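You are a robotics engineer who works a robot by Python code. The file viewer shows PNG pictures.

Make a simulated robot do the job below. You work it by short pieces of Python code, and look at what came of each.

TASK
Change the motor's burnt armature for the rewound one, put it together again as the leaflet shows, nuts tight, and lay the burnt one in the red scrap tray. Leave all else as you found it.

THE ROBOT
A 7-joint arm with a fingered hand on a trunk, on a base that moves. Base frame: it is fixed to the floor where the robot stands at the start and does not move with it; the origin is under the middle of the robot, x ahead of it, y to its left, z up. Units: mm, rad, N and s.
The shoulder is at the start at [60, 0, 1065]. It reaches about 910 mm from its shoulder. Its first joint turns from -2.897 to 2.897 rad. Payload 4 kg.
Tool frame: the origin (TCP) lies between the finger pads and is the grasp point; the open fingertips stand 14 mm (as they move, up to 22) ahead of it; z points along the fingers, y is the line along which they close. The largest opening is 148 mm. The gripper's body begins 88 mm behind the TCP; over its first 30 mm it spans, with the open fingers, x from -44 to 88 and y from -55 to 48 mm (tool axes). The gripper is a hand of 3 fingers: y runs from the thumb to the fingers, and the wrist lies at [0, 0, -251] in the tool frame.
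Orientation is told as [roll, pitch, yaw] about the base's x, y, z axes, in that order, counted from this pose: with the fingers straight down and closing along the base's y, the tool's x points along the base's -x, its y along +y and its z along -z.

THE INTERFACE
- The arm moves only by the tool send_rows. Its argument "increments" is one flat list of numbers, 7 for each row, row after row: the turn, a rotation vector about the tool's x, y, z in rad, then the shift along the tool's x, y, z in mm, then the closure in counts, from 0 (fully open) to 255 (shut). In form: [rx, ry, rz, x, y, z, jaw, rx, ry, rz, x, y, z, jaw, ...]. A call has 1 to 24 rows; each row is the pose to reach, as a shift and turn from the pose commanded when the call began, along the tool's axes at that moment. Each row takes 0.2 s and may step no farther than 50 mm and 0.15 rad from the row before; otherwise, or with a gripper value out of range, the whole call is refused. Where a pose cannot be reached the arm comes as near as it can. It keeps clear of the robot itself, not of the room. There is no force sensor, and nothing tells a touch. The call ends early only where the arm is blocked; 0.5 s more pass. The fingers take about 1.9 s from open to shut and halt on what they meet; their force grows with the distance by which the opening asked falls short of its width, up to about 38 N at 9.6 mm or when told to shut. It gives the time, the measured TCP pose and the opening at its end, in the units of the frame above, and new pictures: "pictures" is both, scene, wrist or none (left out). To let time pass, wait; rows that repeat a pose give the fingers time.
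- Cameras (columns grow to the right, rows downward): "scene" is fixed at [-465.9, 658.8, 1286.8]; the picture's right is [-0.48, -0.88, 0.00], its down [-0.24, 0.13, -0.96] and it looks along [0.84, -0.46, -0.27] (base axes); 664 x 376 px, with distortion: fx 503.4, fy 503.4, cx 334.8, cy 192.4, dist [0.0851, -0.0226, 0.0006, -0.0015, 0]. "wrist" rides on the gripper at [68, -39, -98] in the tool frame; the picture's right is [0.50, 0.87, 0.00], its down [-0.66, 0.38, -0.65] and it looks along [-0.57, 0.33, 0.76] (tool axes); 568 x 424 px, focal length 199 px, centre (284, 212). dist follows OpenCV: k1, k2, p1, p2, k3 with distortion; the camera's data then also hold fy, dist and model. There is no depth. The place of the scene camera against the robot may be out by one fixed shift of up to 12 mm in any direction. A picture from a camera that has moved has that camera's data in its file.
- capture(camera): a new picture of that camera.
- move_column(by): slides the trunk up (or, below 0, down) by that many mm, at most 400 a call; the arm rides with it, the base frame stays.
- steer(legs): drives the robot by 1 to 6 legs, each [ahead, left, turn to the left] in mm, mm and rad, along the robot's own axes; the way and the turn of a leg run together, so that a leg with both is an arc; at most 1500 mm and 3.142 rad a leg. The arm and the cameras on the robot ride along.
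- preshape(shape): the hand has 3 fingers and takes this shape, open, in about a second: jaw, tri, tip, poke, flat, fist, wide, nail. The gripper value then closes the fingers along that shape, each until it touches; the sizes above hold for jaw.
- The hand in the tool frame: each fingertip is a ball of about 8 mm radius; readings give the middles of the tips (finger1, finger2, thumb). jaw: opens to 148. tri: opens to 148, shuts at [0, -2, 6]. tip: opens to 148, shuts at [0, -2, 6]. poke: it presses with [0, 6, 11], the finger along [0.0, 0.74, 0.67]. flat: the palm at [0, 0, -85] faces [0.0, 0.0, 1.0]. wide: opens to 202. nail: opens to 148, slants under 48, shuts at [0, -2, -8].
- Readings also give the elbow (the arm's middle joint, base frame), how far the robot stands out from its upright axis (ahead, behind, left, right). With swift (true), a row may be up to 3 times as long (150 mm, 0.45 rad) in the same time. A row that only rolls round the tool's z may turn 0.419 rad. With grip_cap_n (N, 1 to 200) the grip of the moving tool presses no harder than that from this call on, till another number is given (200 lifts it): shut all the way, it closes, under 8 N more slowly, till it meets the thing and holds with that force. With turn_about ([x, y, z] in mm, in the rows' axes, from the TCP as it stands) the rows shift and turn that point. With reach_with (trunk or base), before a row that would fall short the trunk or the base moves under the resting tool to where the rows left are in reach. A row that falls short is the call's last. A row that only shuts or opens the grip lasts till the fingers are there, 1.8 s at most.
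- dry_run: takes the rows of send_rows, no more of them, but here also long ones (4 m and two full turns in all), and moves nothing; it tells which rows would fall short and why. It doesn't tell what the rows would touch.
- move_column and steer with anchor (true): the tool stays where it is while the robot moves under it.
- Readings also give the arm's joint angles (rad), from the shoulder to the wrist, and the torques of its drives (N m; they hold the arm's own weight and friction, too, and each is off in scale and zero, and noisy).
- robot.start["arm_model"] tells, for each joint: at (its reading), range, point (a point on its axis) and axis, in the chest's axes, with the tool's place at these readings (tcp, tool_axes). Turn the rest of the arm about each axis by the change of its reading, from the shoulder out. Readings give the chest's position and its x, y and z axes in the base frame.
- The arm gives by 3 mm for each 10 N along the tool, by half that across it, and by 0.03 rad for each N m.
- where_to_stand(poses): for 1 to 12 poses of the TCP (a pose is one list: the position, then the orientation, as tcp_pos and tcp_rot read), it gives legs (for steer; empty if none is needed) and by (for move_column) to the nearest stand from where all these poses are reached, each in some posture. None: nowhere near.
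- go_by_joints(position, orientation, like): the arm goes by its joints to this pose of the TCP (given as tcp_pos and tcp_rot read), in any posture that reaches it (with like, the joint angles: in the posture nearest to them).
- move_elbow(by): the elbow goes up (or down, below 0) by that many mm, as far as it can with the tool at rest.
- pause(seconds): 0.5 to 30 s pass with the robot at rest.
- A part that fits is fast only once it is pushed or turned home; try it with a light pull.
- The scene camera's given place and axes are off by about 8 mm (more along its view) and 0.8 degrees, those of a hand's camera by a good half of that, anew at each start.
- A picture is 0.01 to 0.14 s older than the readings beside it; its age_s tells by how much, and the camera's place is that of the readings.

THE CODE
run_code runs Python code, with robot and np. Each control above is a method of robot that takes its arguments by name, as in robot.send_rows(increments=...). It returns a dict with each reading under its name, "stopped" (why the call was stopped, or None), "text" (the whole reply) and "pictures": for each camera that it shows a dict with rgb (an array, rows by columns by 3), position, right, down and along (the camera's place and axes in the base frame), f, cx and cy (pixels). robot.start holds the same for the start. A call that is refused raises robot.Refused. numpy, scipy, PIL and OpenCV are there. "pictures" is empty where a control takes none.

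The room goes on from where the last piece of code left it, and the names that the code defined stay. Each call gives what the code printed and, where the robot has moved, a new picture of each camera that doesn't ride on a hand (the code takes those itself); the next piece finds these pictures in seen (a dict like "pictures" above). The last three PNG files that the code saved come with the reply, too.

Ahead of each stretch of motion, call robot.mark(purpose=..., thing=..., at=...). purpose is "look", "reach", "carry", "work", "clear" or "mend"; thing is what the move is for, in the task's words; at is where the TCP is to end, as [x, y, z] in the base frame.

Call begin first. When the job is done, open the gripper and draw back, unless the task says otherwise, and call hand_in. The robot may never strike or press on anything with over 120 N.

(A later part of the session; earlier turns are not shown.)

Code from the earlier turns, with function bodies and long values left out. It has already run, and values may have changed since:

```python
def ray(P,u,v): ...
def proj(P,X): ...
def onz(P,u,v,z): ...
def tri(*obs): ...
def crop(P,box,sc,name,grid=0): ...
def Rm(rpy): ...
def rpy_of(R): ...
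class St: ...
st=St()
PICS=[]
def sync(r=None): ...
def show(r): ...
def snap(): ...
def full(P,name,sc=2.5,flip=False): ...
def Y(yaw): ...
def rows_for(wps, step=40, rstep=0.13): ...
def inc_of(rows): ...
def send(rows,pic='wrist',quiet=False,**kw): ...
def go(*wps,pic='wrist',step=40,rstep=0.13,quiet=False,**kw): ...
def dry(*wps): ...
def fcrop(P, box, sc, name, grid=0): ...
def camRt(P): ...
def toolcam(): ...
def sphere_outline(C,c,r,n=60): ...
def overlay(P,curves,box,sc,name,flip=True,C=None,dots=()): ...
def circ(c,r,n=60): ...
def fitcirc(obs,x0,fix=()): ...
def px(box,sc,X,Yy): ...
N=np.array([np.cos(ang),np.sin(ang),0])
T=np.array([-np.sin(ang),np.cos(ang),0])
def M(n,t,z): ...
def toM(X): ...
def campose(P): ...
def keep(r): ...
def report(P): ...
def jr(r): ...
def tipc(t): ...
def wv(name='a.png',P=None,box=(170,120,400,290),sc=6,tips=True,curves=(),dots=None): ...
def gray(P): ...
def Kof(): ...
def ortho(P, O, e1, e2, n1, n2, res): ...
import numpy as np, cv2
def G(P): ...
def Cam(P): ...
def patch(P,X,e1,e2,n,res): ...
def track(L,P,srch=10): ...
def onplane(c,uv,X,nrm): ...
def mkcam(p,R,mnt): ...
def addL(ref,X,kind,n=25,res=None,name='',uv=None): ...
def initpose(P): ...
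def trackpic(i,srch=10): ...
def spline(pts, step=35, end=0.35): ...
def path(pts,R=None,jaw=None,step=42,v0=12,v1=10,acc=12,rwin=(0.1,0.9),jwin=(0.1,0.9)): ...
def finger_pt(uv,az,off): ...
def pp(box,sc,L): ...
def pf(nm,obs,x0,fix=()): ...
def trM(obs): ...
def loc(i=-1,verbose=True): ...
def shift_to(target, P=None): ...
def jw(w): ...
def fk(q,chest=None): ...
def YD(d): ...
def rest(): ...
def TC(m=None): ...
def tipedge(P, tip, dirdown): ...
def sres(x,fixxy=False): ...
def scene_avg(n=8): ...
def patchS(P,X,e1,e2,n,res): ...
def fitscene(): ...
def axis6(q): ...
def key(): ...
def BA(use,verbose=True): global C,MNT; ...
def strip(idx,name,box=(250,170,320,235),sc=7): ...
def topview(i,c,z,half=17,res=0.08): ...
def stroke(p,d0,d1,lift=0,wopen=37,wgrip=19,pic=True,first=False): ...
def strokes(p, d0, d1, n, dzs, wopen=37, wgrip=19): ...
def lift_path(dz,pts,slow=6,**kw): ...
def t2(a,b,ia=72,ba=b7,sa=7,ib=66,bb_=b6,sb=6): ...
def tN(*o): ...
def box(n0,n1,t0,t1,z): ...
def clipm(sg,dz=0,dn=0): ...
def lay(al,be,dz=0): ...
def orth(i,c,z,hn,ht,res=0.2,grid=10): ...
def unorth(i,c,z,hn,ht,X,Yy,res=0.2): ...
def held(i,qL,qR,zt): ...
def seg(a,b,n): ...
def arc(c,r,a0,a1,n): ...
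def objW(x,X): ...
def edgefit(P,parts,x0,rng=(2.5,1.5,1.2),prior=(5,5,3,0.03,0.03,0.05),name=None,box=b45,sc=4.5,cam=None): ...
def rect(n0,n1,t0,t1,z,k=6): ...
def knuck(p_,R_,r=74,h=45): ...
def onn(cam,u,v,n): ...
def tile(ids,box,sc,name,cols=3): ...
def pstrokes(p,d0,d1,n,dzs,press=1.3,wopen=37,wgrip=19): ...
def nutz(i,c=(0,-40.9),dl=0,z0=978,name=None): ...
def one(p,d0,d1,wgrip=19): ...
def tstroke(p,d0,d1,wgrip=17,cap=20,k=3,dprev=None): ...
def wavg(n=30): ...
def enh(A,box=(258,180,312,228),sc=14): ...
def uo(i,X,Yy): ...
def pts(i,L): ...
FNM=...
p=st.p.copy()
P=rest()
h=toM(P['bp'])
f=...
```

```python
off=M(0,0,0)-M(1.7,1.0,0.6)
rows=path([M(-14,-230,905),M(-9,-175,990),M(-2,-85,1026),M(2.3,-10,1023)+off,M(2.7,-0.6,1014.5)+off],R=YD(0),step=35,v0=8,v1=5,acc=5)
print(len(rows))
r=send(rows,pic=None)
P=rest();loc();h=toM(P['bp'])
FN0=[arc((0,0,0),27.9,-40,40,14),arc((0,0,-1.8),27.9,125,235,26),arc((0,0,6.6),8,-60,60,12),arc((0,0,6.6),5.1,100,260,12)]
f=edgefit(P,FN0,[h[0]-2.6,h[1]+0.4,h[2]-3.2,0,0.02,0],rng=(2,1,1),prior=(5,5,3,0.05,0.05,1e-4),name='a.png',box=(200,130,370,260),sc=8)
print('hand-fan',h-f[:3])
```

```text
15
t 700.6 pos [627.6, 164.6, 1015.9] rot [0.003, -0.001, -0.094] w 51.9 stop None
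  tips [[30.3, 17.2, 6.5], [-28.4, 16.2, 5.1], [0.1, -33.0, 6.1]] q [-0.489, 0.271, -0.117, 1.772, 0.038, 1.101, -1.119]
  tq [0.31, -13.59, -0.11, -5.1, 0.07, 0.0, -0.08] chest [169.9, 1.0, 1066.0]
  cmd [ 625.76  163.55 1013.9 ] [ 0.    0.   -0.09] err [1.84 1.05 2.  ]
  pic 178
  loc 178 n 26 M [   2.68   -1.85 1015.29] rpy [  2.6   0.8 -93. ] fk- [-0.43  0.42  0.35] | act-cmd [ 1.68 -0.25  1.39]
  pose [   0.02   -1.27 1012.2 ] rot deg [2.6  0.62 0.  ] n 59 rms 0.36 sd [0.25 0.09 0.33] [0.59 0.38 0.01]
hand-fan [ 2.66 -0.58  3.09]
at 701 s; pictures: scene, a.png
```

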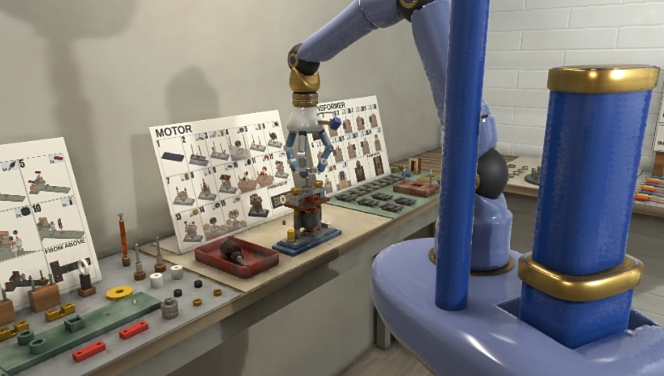

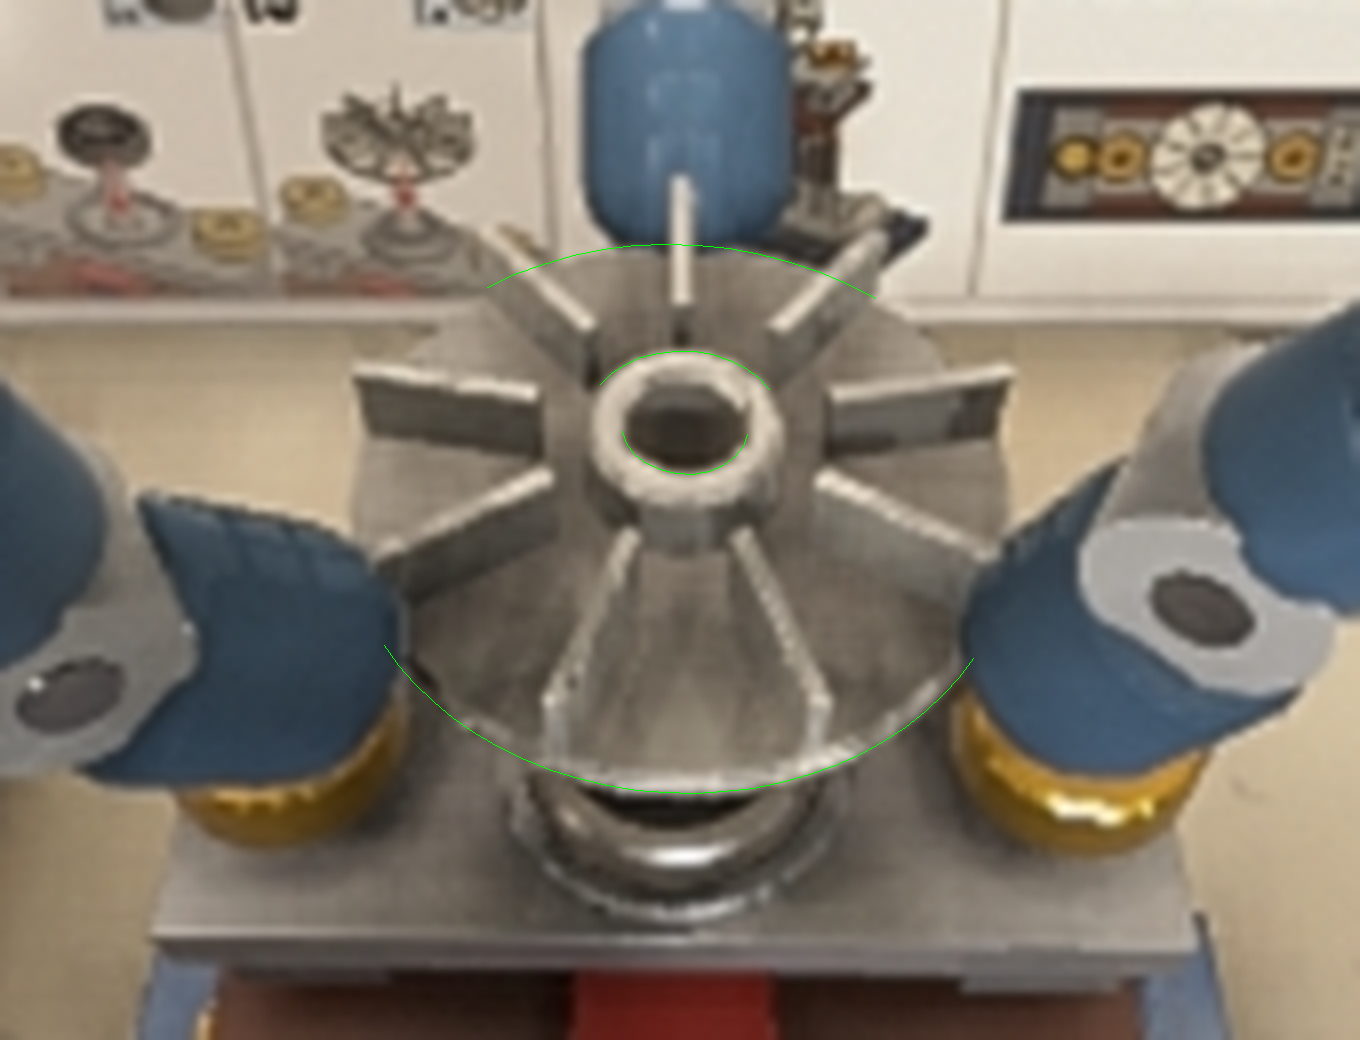

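```python
sh=toM(onz(PICS[173]['cam'],*px((225,130,345,230),11,653,84),996.2));print('shaft top',sh)
p=st.p+0.1*N+1.4*T
r=go((p+[0,0,-3],None,None,3.5),pic=None)
P=rest();loc();h=toM(P['bp'])
f=edgefit(P,FN0,[h[0]-2.6,h[1]+0.4,h[2]-3.2,0,0.02,0],rng=(2,1,1),prior=(5,5,3,0.02,0.02,1e-4),name='a.png',box=(200,130,370,260),sc=8)
```

```text
shaft top [ -0.3    0.12 996.2 ]
t 701.2 pos [627.1, 166.9, 1013.5] rot [0.003, 0.001, -0.094] w 51.9 stop None
  tips [[30.3, 17.2, 6.5], [-28.4, 16.2, 5.1], [0.1, -33.0, 6.1]] q [-0.49, 0.276, -0.115, 1.775, 0.038, 1.093, -1.115]
  tq [0.33, -13.2, -0.02, -5.36, 0.01, 0.03, -0.01] chest [169.9, 1.0, 1066.0]
  cmd [ 625.26  164.86 1010.9 ] [ 0.    0.   -0.09] err [1.84 2.04 2.6 ]
  pic 179
  loc 179 n 27 M [   3.28    0.32 1012.46] rpy [  3.1   1.6 -92.8] fk- [-0.34 -0.59  0.11] | act-cmd [2.18 0.52 1.56]
  pose [   0.91    0.51 1009.15] rot deg [-0.28 -0.55  0.  ] n 60 rms 0.34 sd [0.25 0.08 0.34] [0.49 0.42 0.01]
at 701 s; pictures: scene, a.png
```

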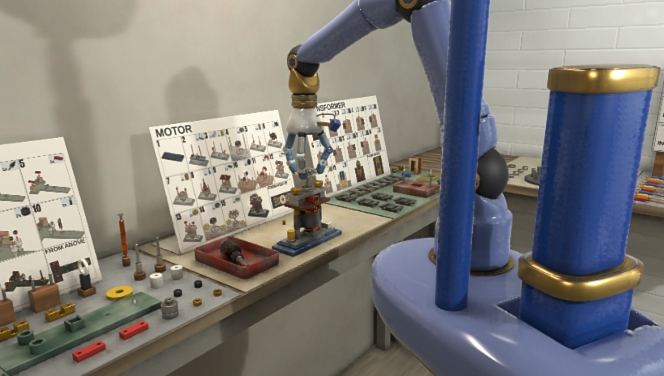

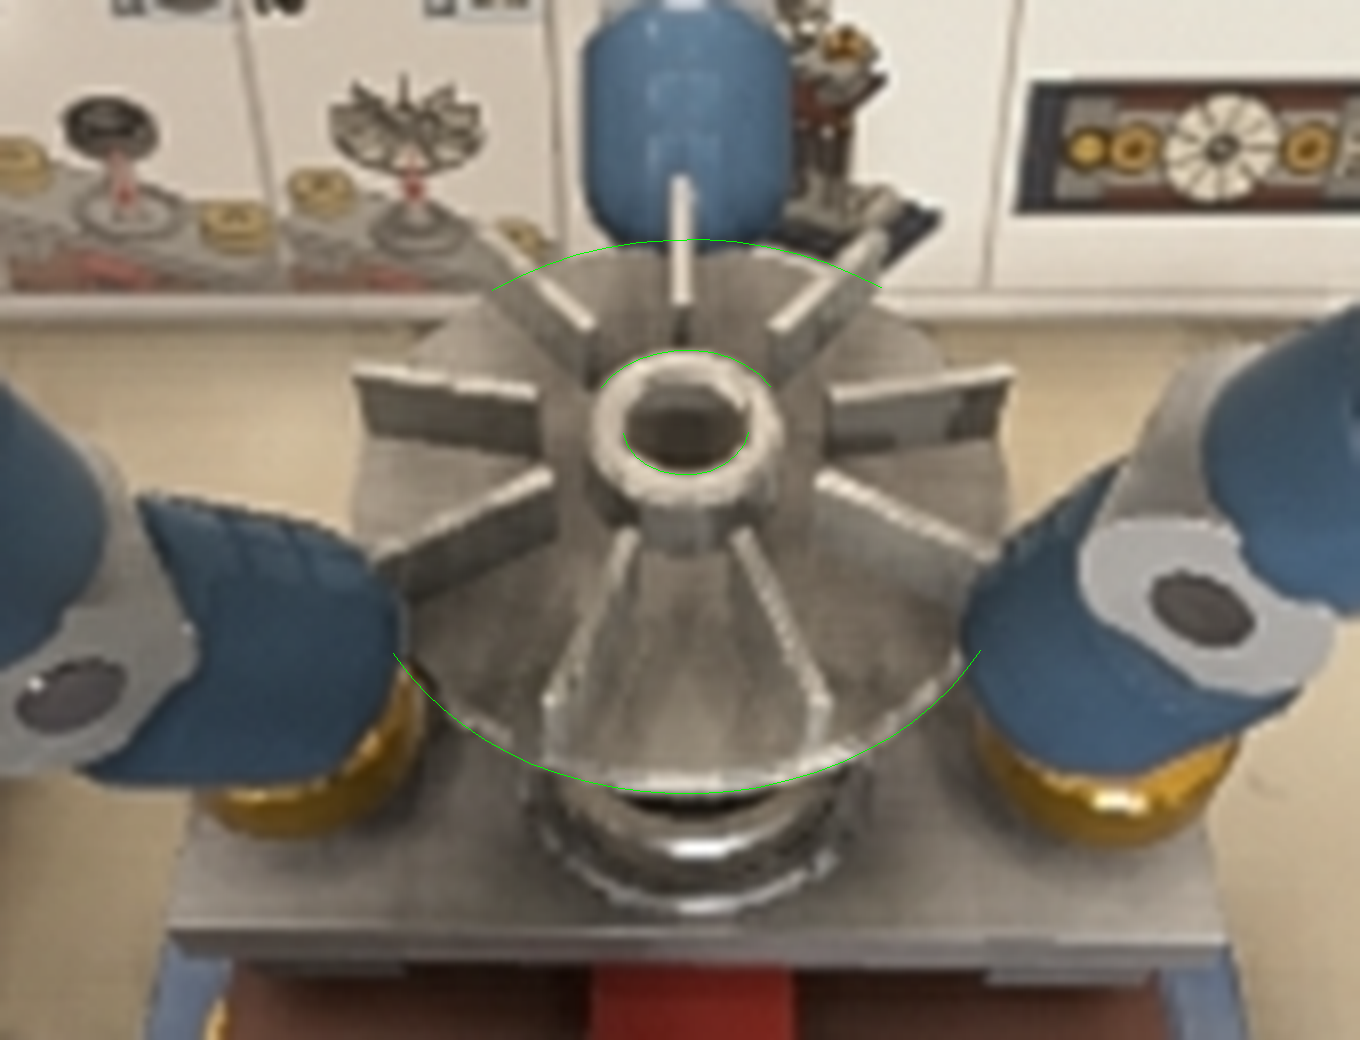

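```python
p=st.p-0.8*N-0.4*T
r=go((p+[0,0,-0.5],None,None,3),(p+[0,0,-5.5],None,None,1.7),pic=None)
P=rest();loc();h=toM(P['bp'])
f=edgefit(P,FN0,[h[0]-2.6,h[1]+0.4,h[2]-3.2,0,0.02,0],rng=(2,1,1),prior=(5,5,3,0.05,0.05,1e-4),name='a.png',box=(200,130,370,260),sc=8)
```

```text
t 702.2 pos [627.0, 165.6, 1007.2] rot [0.003, 0.001, -0.094] w 51.9 stop None
  tips [[30.3, 17.2, 6.5], [-28.4, 16.2, 5.1], [0.1, -33.0, 6.1]] q [-0.489, 0.278, -0.115, 1.789, 0.04, 1.077, -1.119]
  tq [0.29, -13.32, 0.14, -5.07, 0.01, -0.08, 0.01] chest [169.9, 1.0, 1066.0]
  cmd [ 624.7   164.16 1005.4 ] [ 0.    0.   -0.09] err [2.3  1.44 1.8 ]
  pic 180
  loc 180 n 27 M [   1.77   -0.34 1008.06] rpy [  3.4   1.3 -92.9] fk- [-0.09 -0.07 -0.59] | act-cmd [1.47 0.26 2.66]
  pose [  -1.17    0.13 1005.3 ] rot deg [1.56 1.18 0.  ] n 58 rms 0.31 sd [0.23 0.1  0.31] [0.65 0.38 0.01]
at 702 s; pictures: scene, a.png
```

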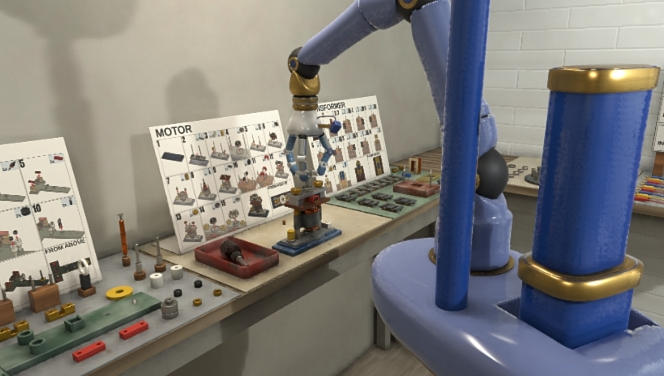

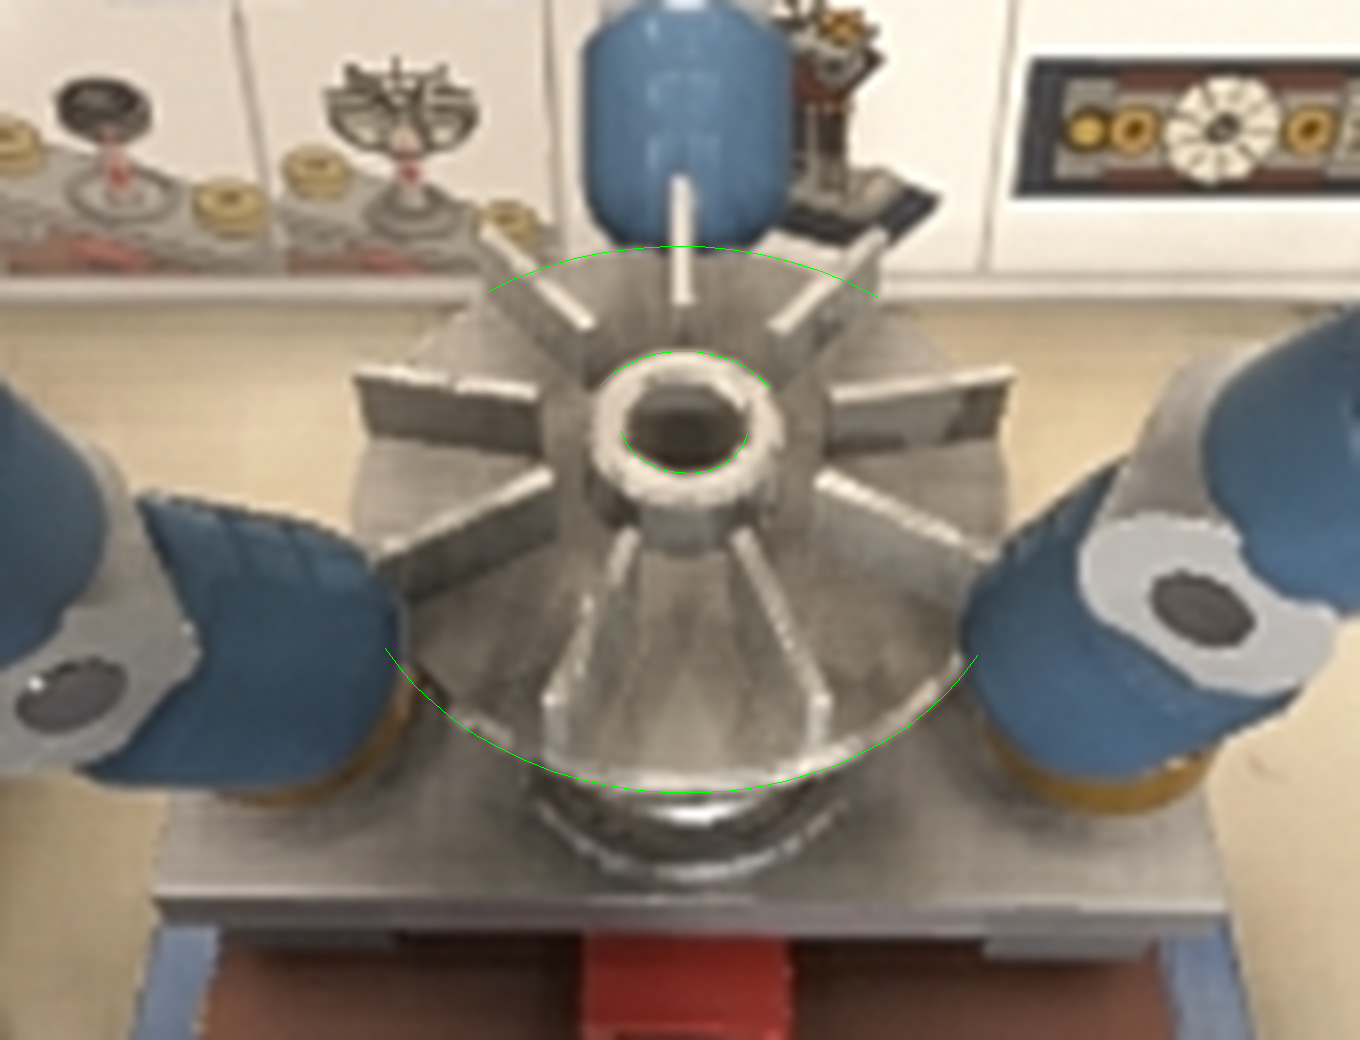

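```python
p=st.p+0.3*N
r=go((p+[0,0,-12],None,None,3),pic=None)
P=rest();loc();h=toM(P['bp'])
f=edgefit(P,FN0,[h[0]-2.6,h[1]+0.4,h[2]-3.2,0,0.02,0],rng=(2,1,1),prior=(5,5,3,0.05,0.05,1e-4),name='a.png',box=(200,130,370,260),sc=8)
loc(5);f5=edgefit(PICS[5],FN0[:2],[-0.5,-0.5,982.5,0,0.02,0],rng=(2.5,1.5,1),prior=(5,5,3,0.02,0.02,1e-4),name='b.png',box=(200,130,370,260),sc=8)
```

```text
t 703.6 pos [625.5, 165.3, 993.4] rot [0.003, 0.001, -0.094] w 51.6 stop None
  tips [[28.8, 16.9, 6.1], [-28.4, 16.2, 5.1], [0.1, -33.0, 6.1]] q [-0.489, 0.29, -0.112, 1.813, 0.042, 1.04, -1.117]
  tq [-0.18, -13.48, -0.05, -4.82, 0.02, -0.01, 0.04] chest [169.9, 1.0, 1066.0]
  cmd [624.97 164.29 993.4 ] [ 0.    0.   -0.09] err [0.53 1.01 0.  ]
  pic 181
  loc 181 n 24 M [  1.43   0.68 994.38] rpy [  3.6   1.2 -93. ] fk- [-0.26  0.16  0.75] | act-cmd [0.83 1.28 0.98]
  pose [ -0.82   1.18 990.64] rot deg [ 2.59 -0.21 -0.  ] n 57 rms 0.28 sd [0.22 0.07 0.29] [0.49 0.37 0.01]
  loc 5 n 27 M [  8.34   0.66 997.42] rpy [ -1.5   0.5 -89.6] fk- [ 0.06 -0.1  -0.24] | act-cmd [ 2.1   0.54 -0.58]
  pose [  0.01   0.01 982.76] rot deg [-0.55  1.65  0.  ] n 37 rms 0.24 sd [0.26 0.08 0.53] [0.56 0.52 0.01]
at 704 s; pictures: scene, a.png, b.png
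```

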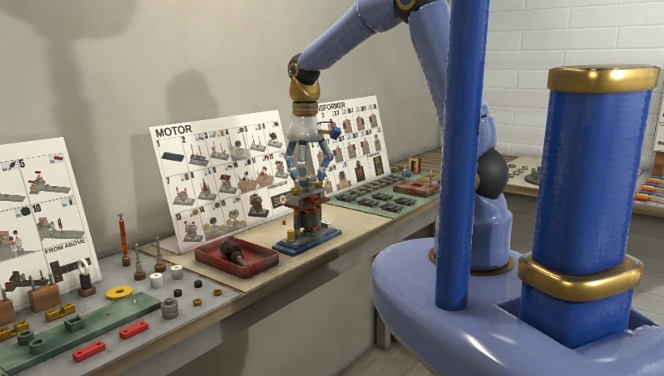

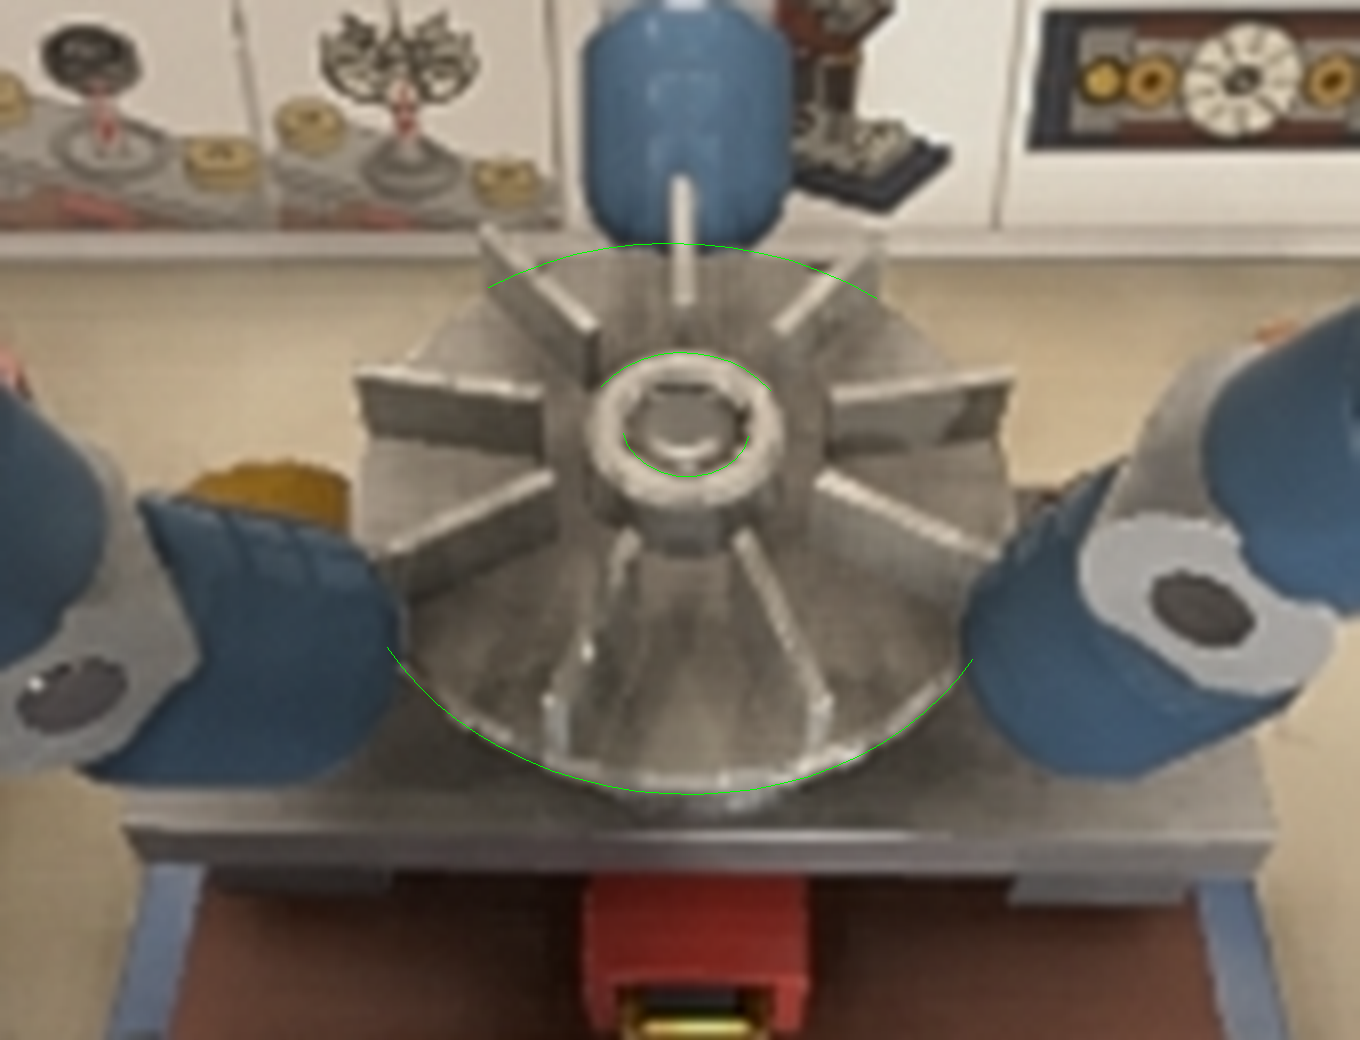

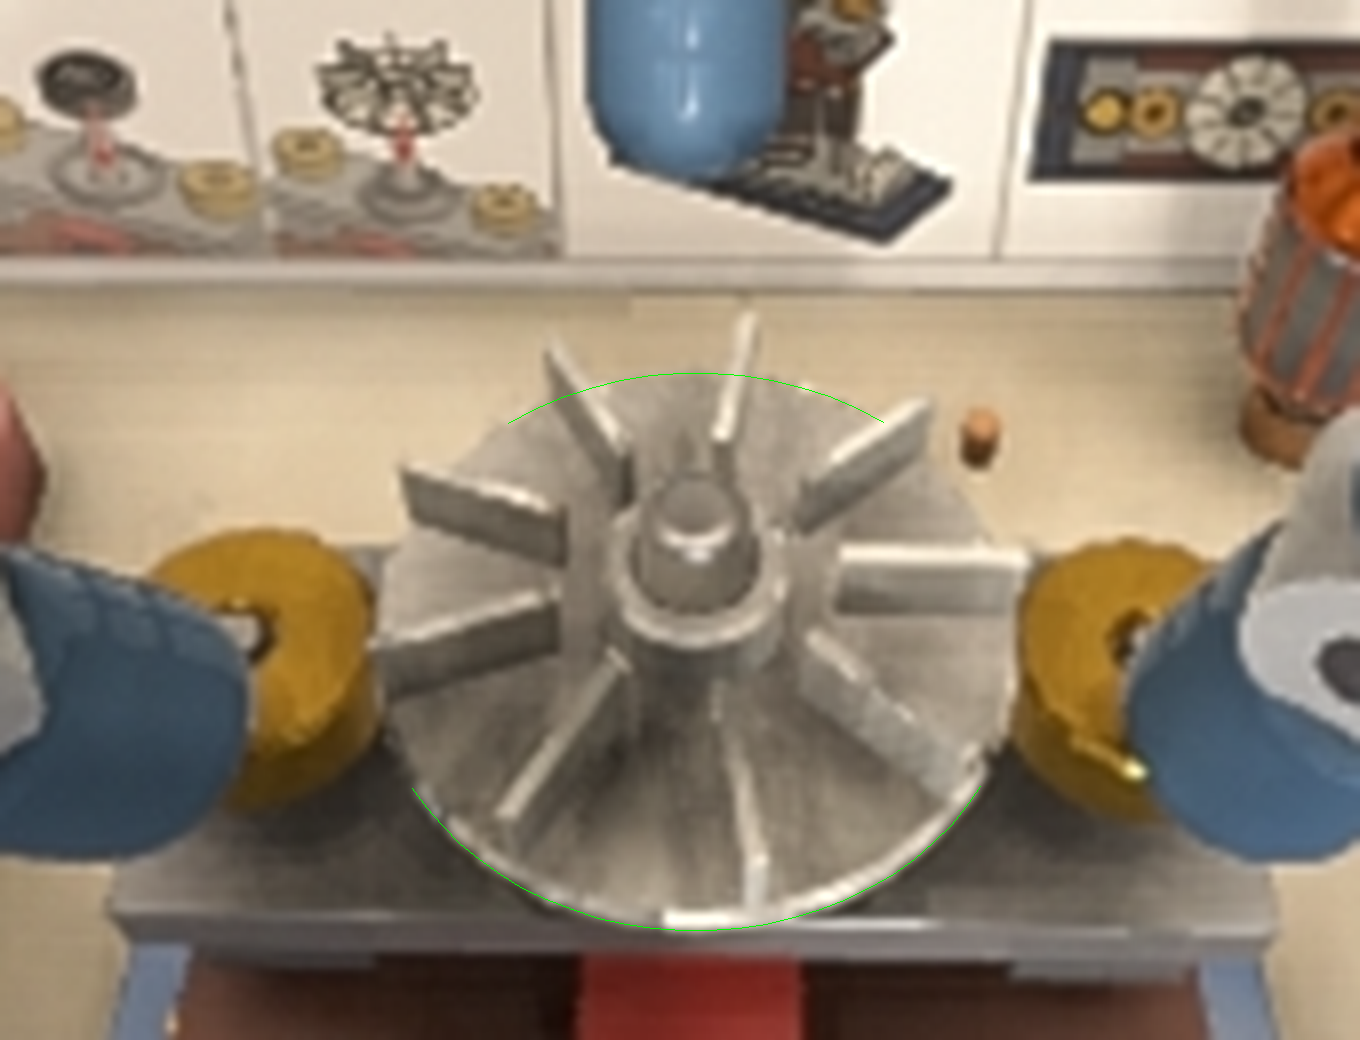

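```python
import inspect
print(toM(st.p), st.jaw, len(PICS), FN0 if len(str(FN0))<600 else type(FN0))
```

```text
[  0.6  -0.6 993.4] 169 182 <class 'list'>
at 704 s; pictures: none, as the robot has not moved
```

```python
P=PICS[-1]
h=toM(P['bp']);print(h, toM(P['cmd'][0]))
x=edgefit(P,FN0[:2],[h[0]-2.6,h[1]+0.4,h[2]-3.2,0,0.02,0],rng=(2,1,1),prior=(5,5,3,.05,.05,1e-4),name='a.png',box=(200,130,370,260),sc=6)
full(P,'b.png',2)
full(PICS[5],'c.png',2)
```

```text
[  1.43   0.68 994.38] [  0.6  -0.6 993.4]
  pose [ -0.68   1.12 990.48] rot deg [ 3.23 -0.56  0.  ] n 33 rms 0.32 sd [0.5  0.11 0.8 ] [0.54 0.79 0.01]
at 704 s; pictures: a.png, b.png, c.png
```

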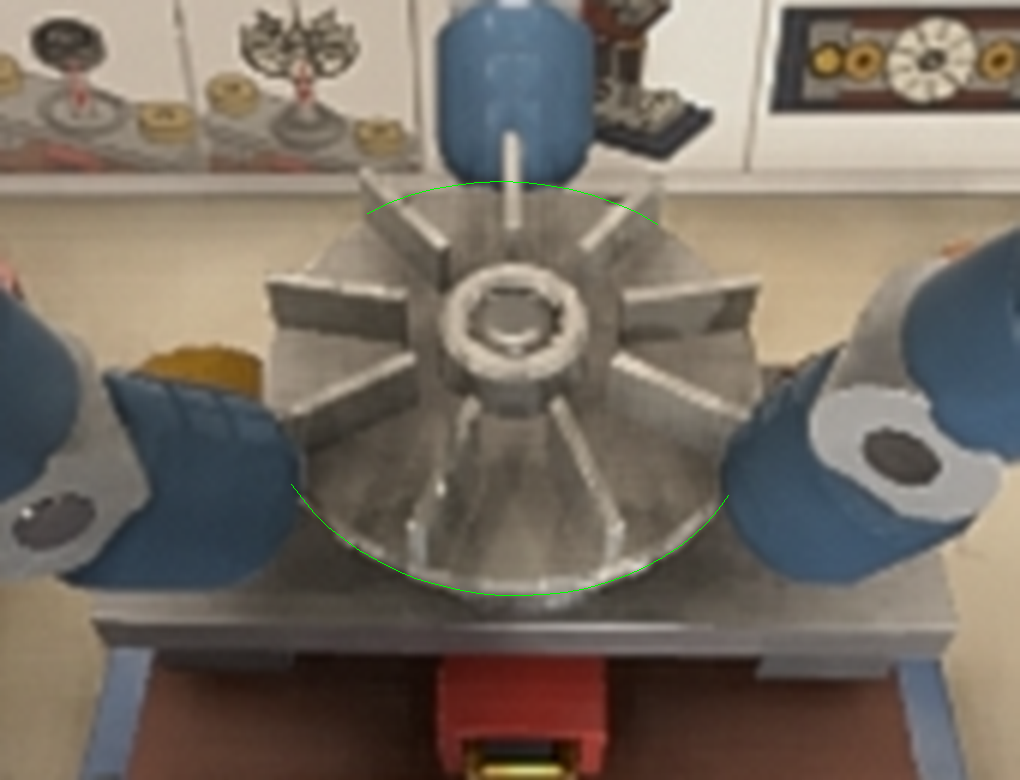

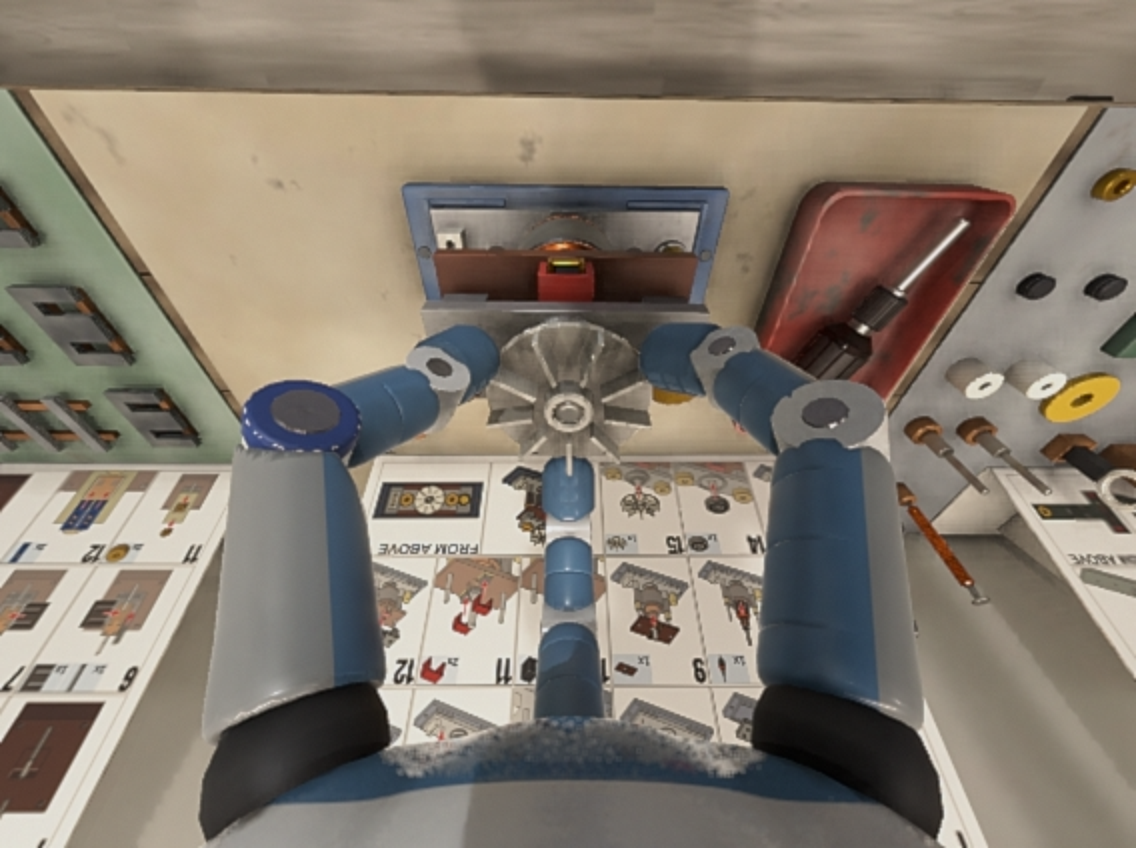

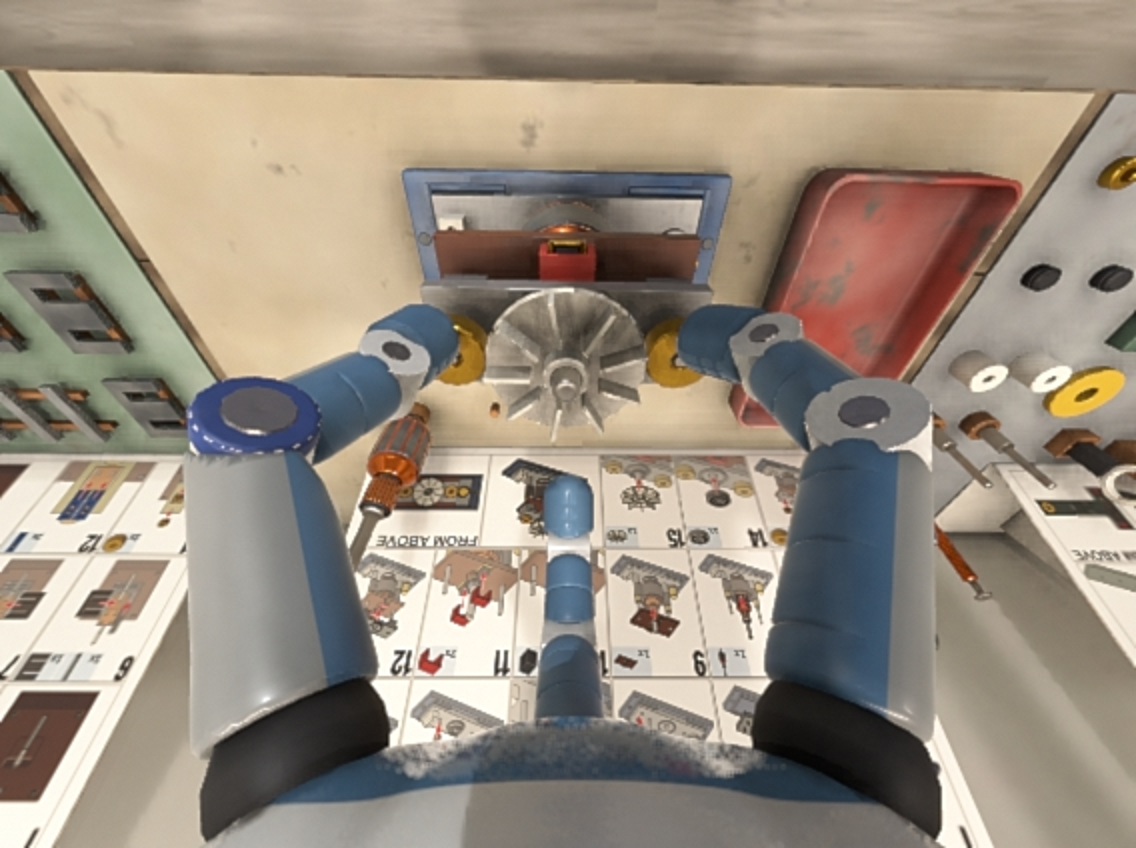

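```python
c=toM(st.p)
tg=M(c[0]+0.4,c[1]-0.5,c[2]-8.5)
robot.mark(purpose='carry',thing='fan',at=[float(v) for v in tg])
r=go((tg,None,None,3),grip_cap_n=5)
P=rest();loc();h=toM(P['bp'])
print(st.last.get('joint torques') if 'joint torques' in st.last else [k for k in st.last.keys()])
x=edgefit(P,FN0[:2],[h[0]-2.3,h[1]+0.4,h[2]-3.6,0,0.02,0],rng=(2,1,1),prior=(5,5,3,.05,.05,1e-4),name='a.png',box=(200,130,370,260),sc=6)
```

```text
pic 182
t 704.5 pos [627.0, 165.9, 986.0] rot [0.003, 0.001, -0.094] w 51.6 stop None
  tips [[29.3, 17.6, 5.4], [-28.4, 16.2, 5.1], [0.1, -33.0, 6.1]] q [-0.485, 0.304, -0.11, 1.82, 0.044, 1.019, -1.121]
  tq [0.03, -13.49, -0.03, -4.95, -0.06, 0.05, 0.06] chest [169.8, 1.0, 1066.0]
  cmd [625.55 164.   984.9 ] [ 0.    0.   -0.09] err [1.45 1.9  1.1 ]
  pic 183
  loc 183 n 23 M [  2.45   0.1  986.64] rpy [  3.1   1.1 -92.9] fk- [ 0.22 -0.06  0.42] | act-cmd [1.45 1.2  1.74]
[0.03, -13.49, -0.03, -4.95, -0.06, 0.05, 0.06]
  pose [  0.62   0.46 982.3 ] rot deg [ 2.67 -0.81 -0.  ] n 34 rms 0.26 sd [0.43 0.1  0.69] [0.5  0.66 0.01]
at 705 s; pictures: scene, a.png
```

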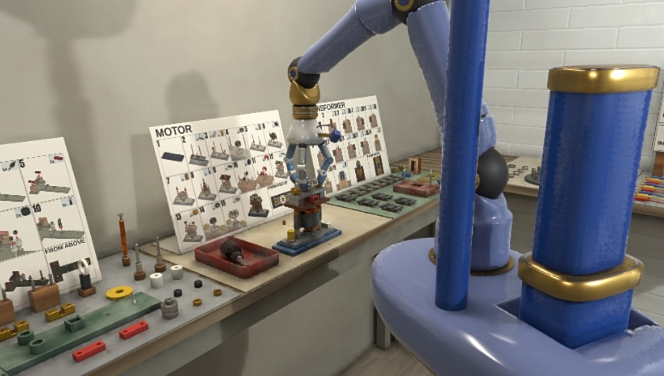

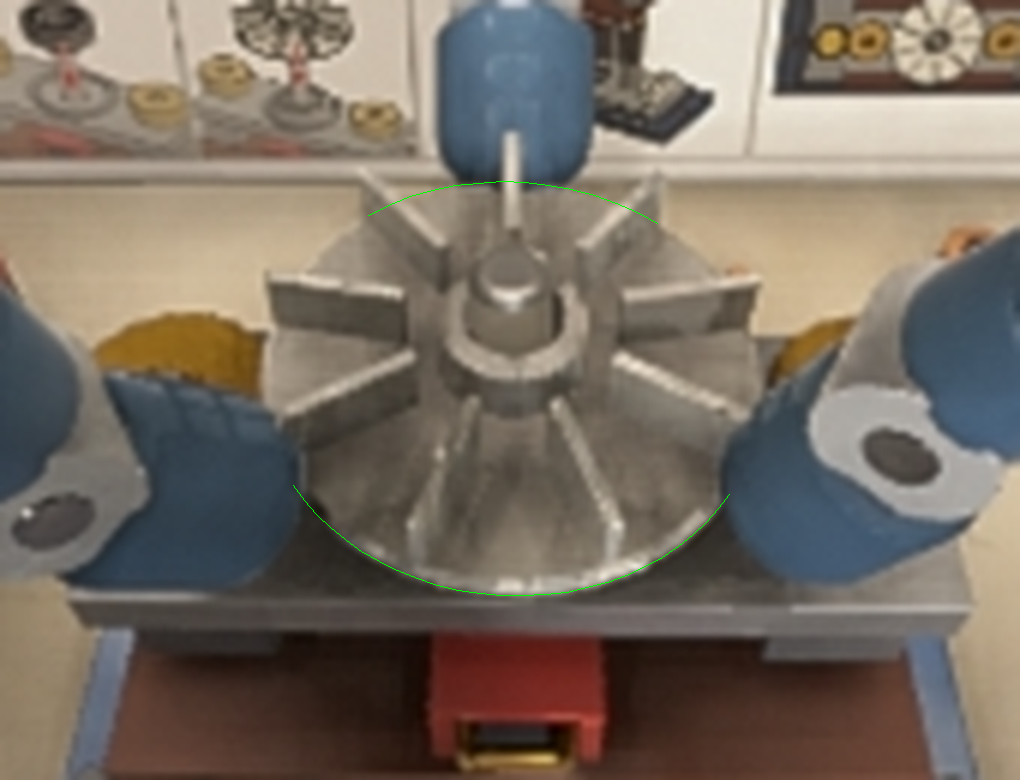

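```python
c=toM(st.p)
tg=M(c[0]-0.3,c[1]-0.2,c[2]-2.5)
robot.mark(purpose='work',thing='fan',at=[float(v) for v in tg])
r=go((tg,None,None,1.5),grip_cap_n=5)
P=rest();loc();h=toM(P['bp'])
x=edgefit(P,FN0[:2],[0,0,982.5,0,0.0,0],rng=(2,1,1),prior=(5,5,3,.05,.05,1e-4),name='a.png',box=(200,130,370,260),sc=6)
x=edgefit(PICS[5],FN0[:2],[0,0,982.5,0,0.0,0],rng=(2,1,1),prior=(5,5,3,.05,.05,1e-4),name='b.png',box=(200,160,370,290),sc=6)
```

```text
pic 184
t 705.2 pos [626.7, 165.6, 985.5] rot [0.003, -0.001, -0.094] w 51.6 stop None
  tips [[29.3, 17.6, 5.4], [-28.4, 16.2, 5.1], [0.1, -33.0, 6.1]] q [-0.485, 0.305, -0.11, 1.822, 0.042, 1.016, -1.121]
  tq [0.05, -12.05, 0.22, -4.17, -0.06, -0.02, 0.07] chest [169.6, 0.9, 1066.1]
  cmd [625.36 163.69 982.4 ] [ 0.    0.   -0.09] err [1.34 1.91 3.1 ]
  pic 185
  loc 185 n 22 M [  2.67  -0.21 985.51] rpy [  2.9   0.4 -93.4] fk- [-0.14 -0.2   0.63] | act-cmd [1.97 1.09 3.11]
  pose [  0.84   0.29 982.03] rot deg [ 1.49 -0.81 -0.  ] n 33 rms 0.27 sd [0.42 0.12 0.68] [0.75 0.62 0.01]
  pose [ -0.    -0.   982.77] rot deg [-0.55  1.65  0.  ] n 37 rms 0.25 sd [0.28 0.08 0.57] [0.6  0.56 0.01]
at 705 s; pictures: scene, a.png, b.png
```

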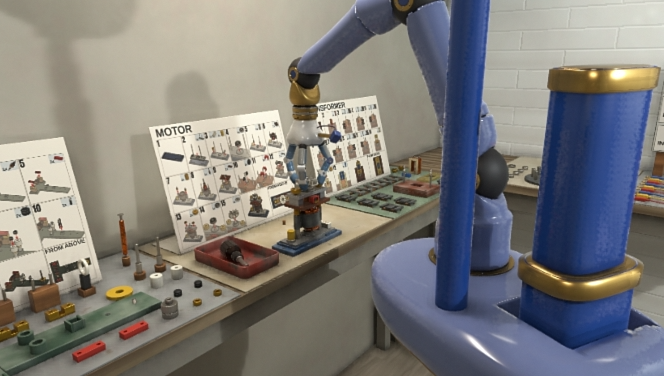

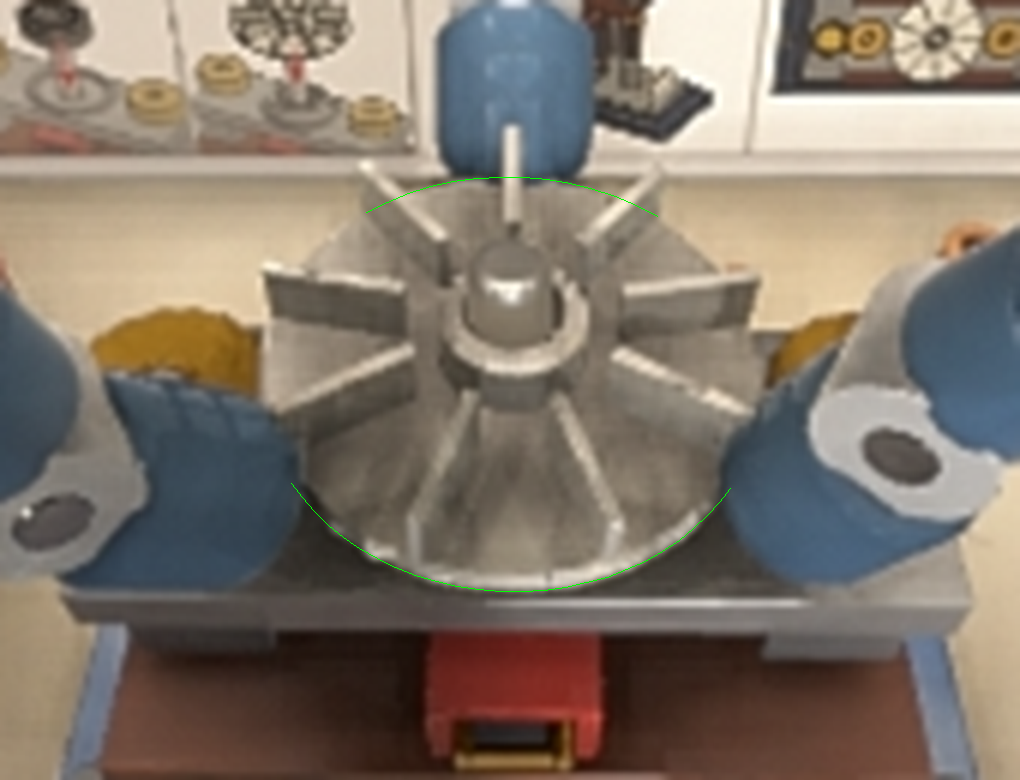

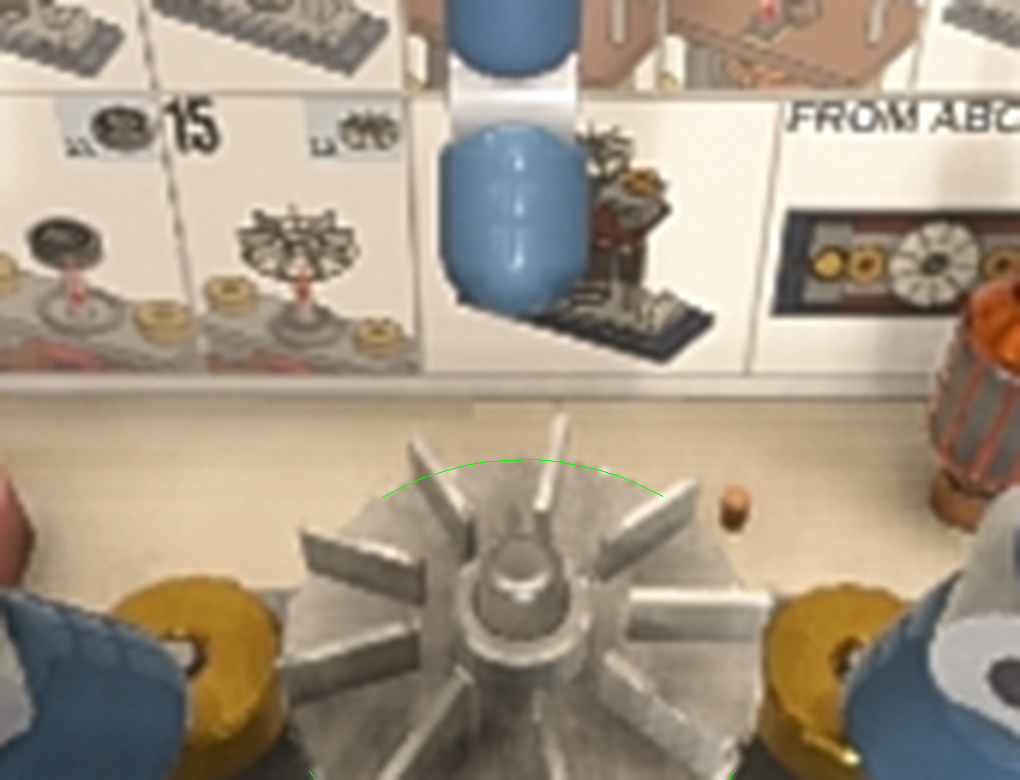

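```python
c=toM(st.p)
top=M(c[0],c[1],1045)
robot.mark(purpose='clear',thing='fan',at=[float(v) for v in top])
r=go((M(c[0],c[1],c[2]+1.0),None,jw(62)),(M(c[0],c[1],c[2]+8),None,jw(68),8),(M(c[0],c[1],1012),None,jw(80),25),(top,None,jw(100),35))
P=rest();loc();h=toM(P['bp'])
x=edgefit(P,FN0[:2],[0,0,982.5,0,0.0,0],rng=(2,1,1),prior=(5,5,3,.05,.05,1e-4),name='a.png',box=(200,130,370,260),sc=6)
full(P,'b.png',2)
```

```text
pic 186
t 706.5 pos [627.5, 165.2, 1046.2] rot [0.003, -0.001, -0.094] w 92.3 stop None
  tips [[46.9, 27.0, 5.5], [-45.3, 26.1, 6.2], [0.0, -54.4, 5.8]] q [-0.48, 0.239, -0.105, 1.712, 0.03, 1.19, -1.11]
  tq [0.11, -12.53, -0.19, -5.52, 0.04, 0.11, 0.0] chest [169.9, 1.0, 1066.0]
  cmd [ 625.36  163.69 1045.  ] [ 0.    0.   -0.09] err [2.14 1.51 1.2 ]
  pic 187
  loc 187 n 35 M [   2.38   -0.46 1047.27] rpy [  3.8  -0.5 -92.3] fk- [-0.36 -0.6   0.5 ] | act-cmd [1.68 0.84 2.27]
  pose [  1.85   0.16 976.6 ] rot deg [-0.69 -3.86 -0.  ] n 36 rms 0.34 sd [0.51 0.13 1.35] [1.19 1.45 0.01]
at 707 s; pictures: scene, a.png, b.png
```

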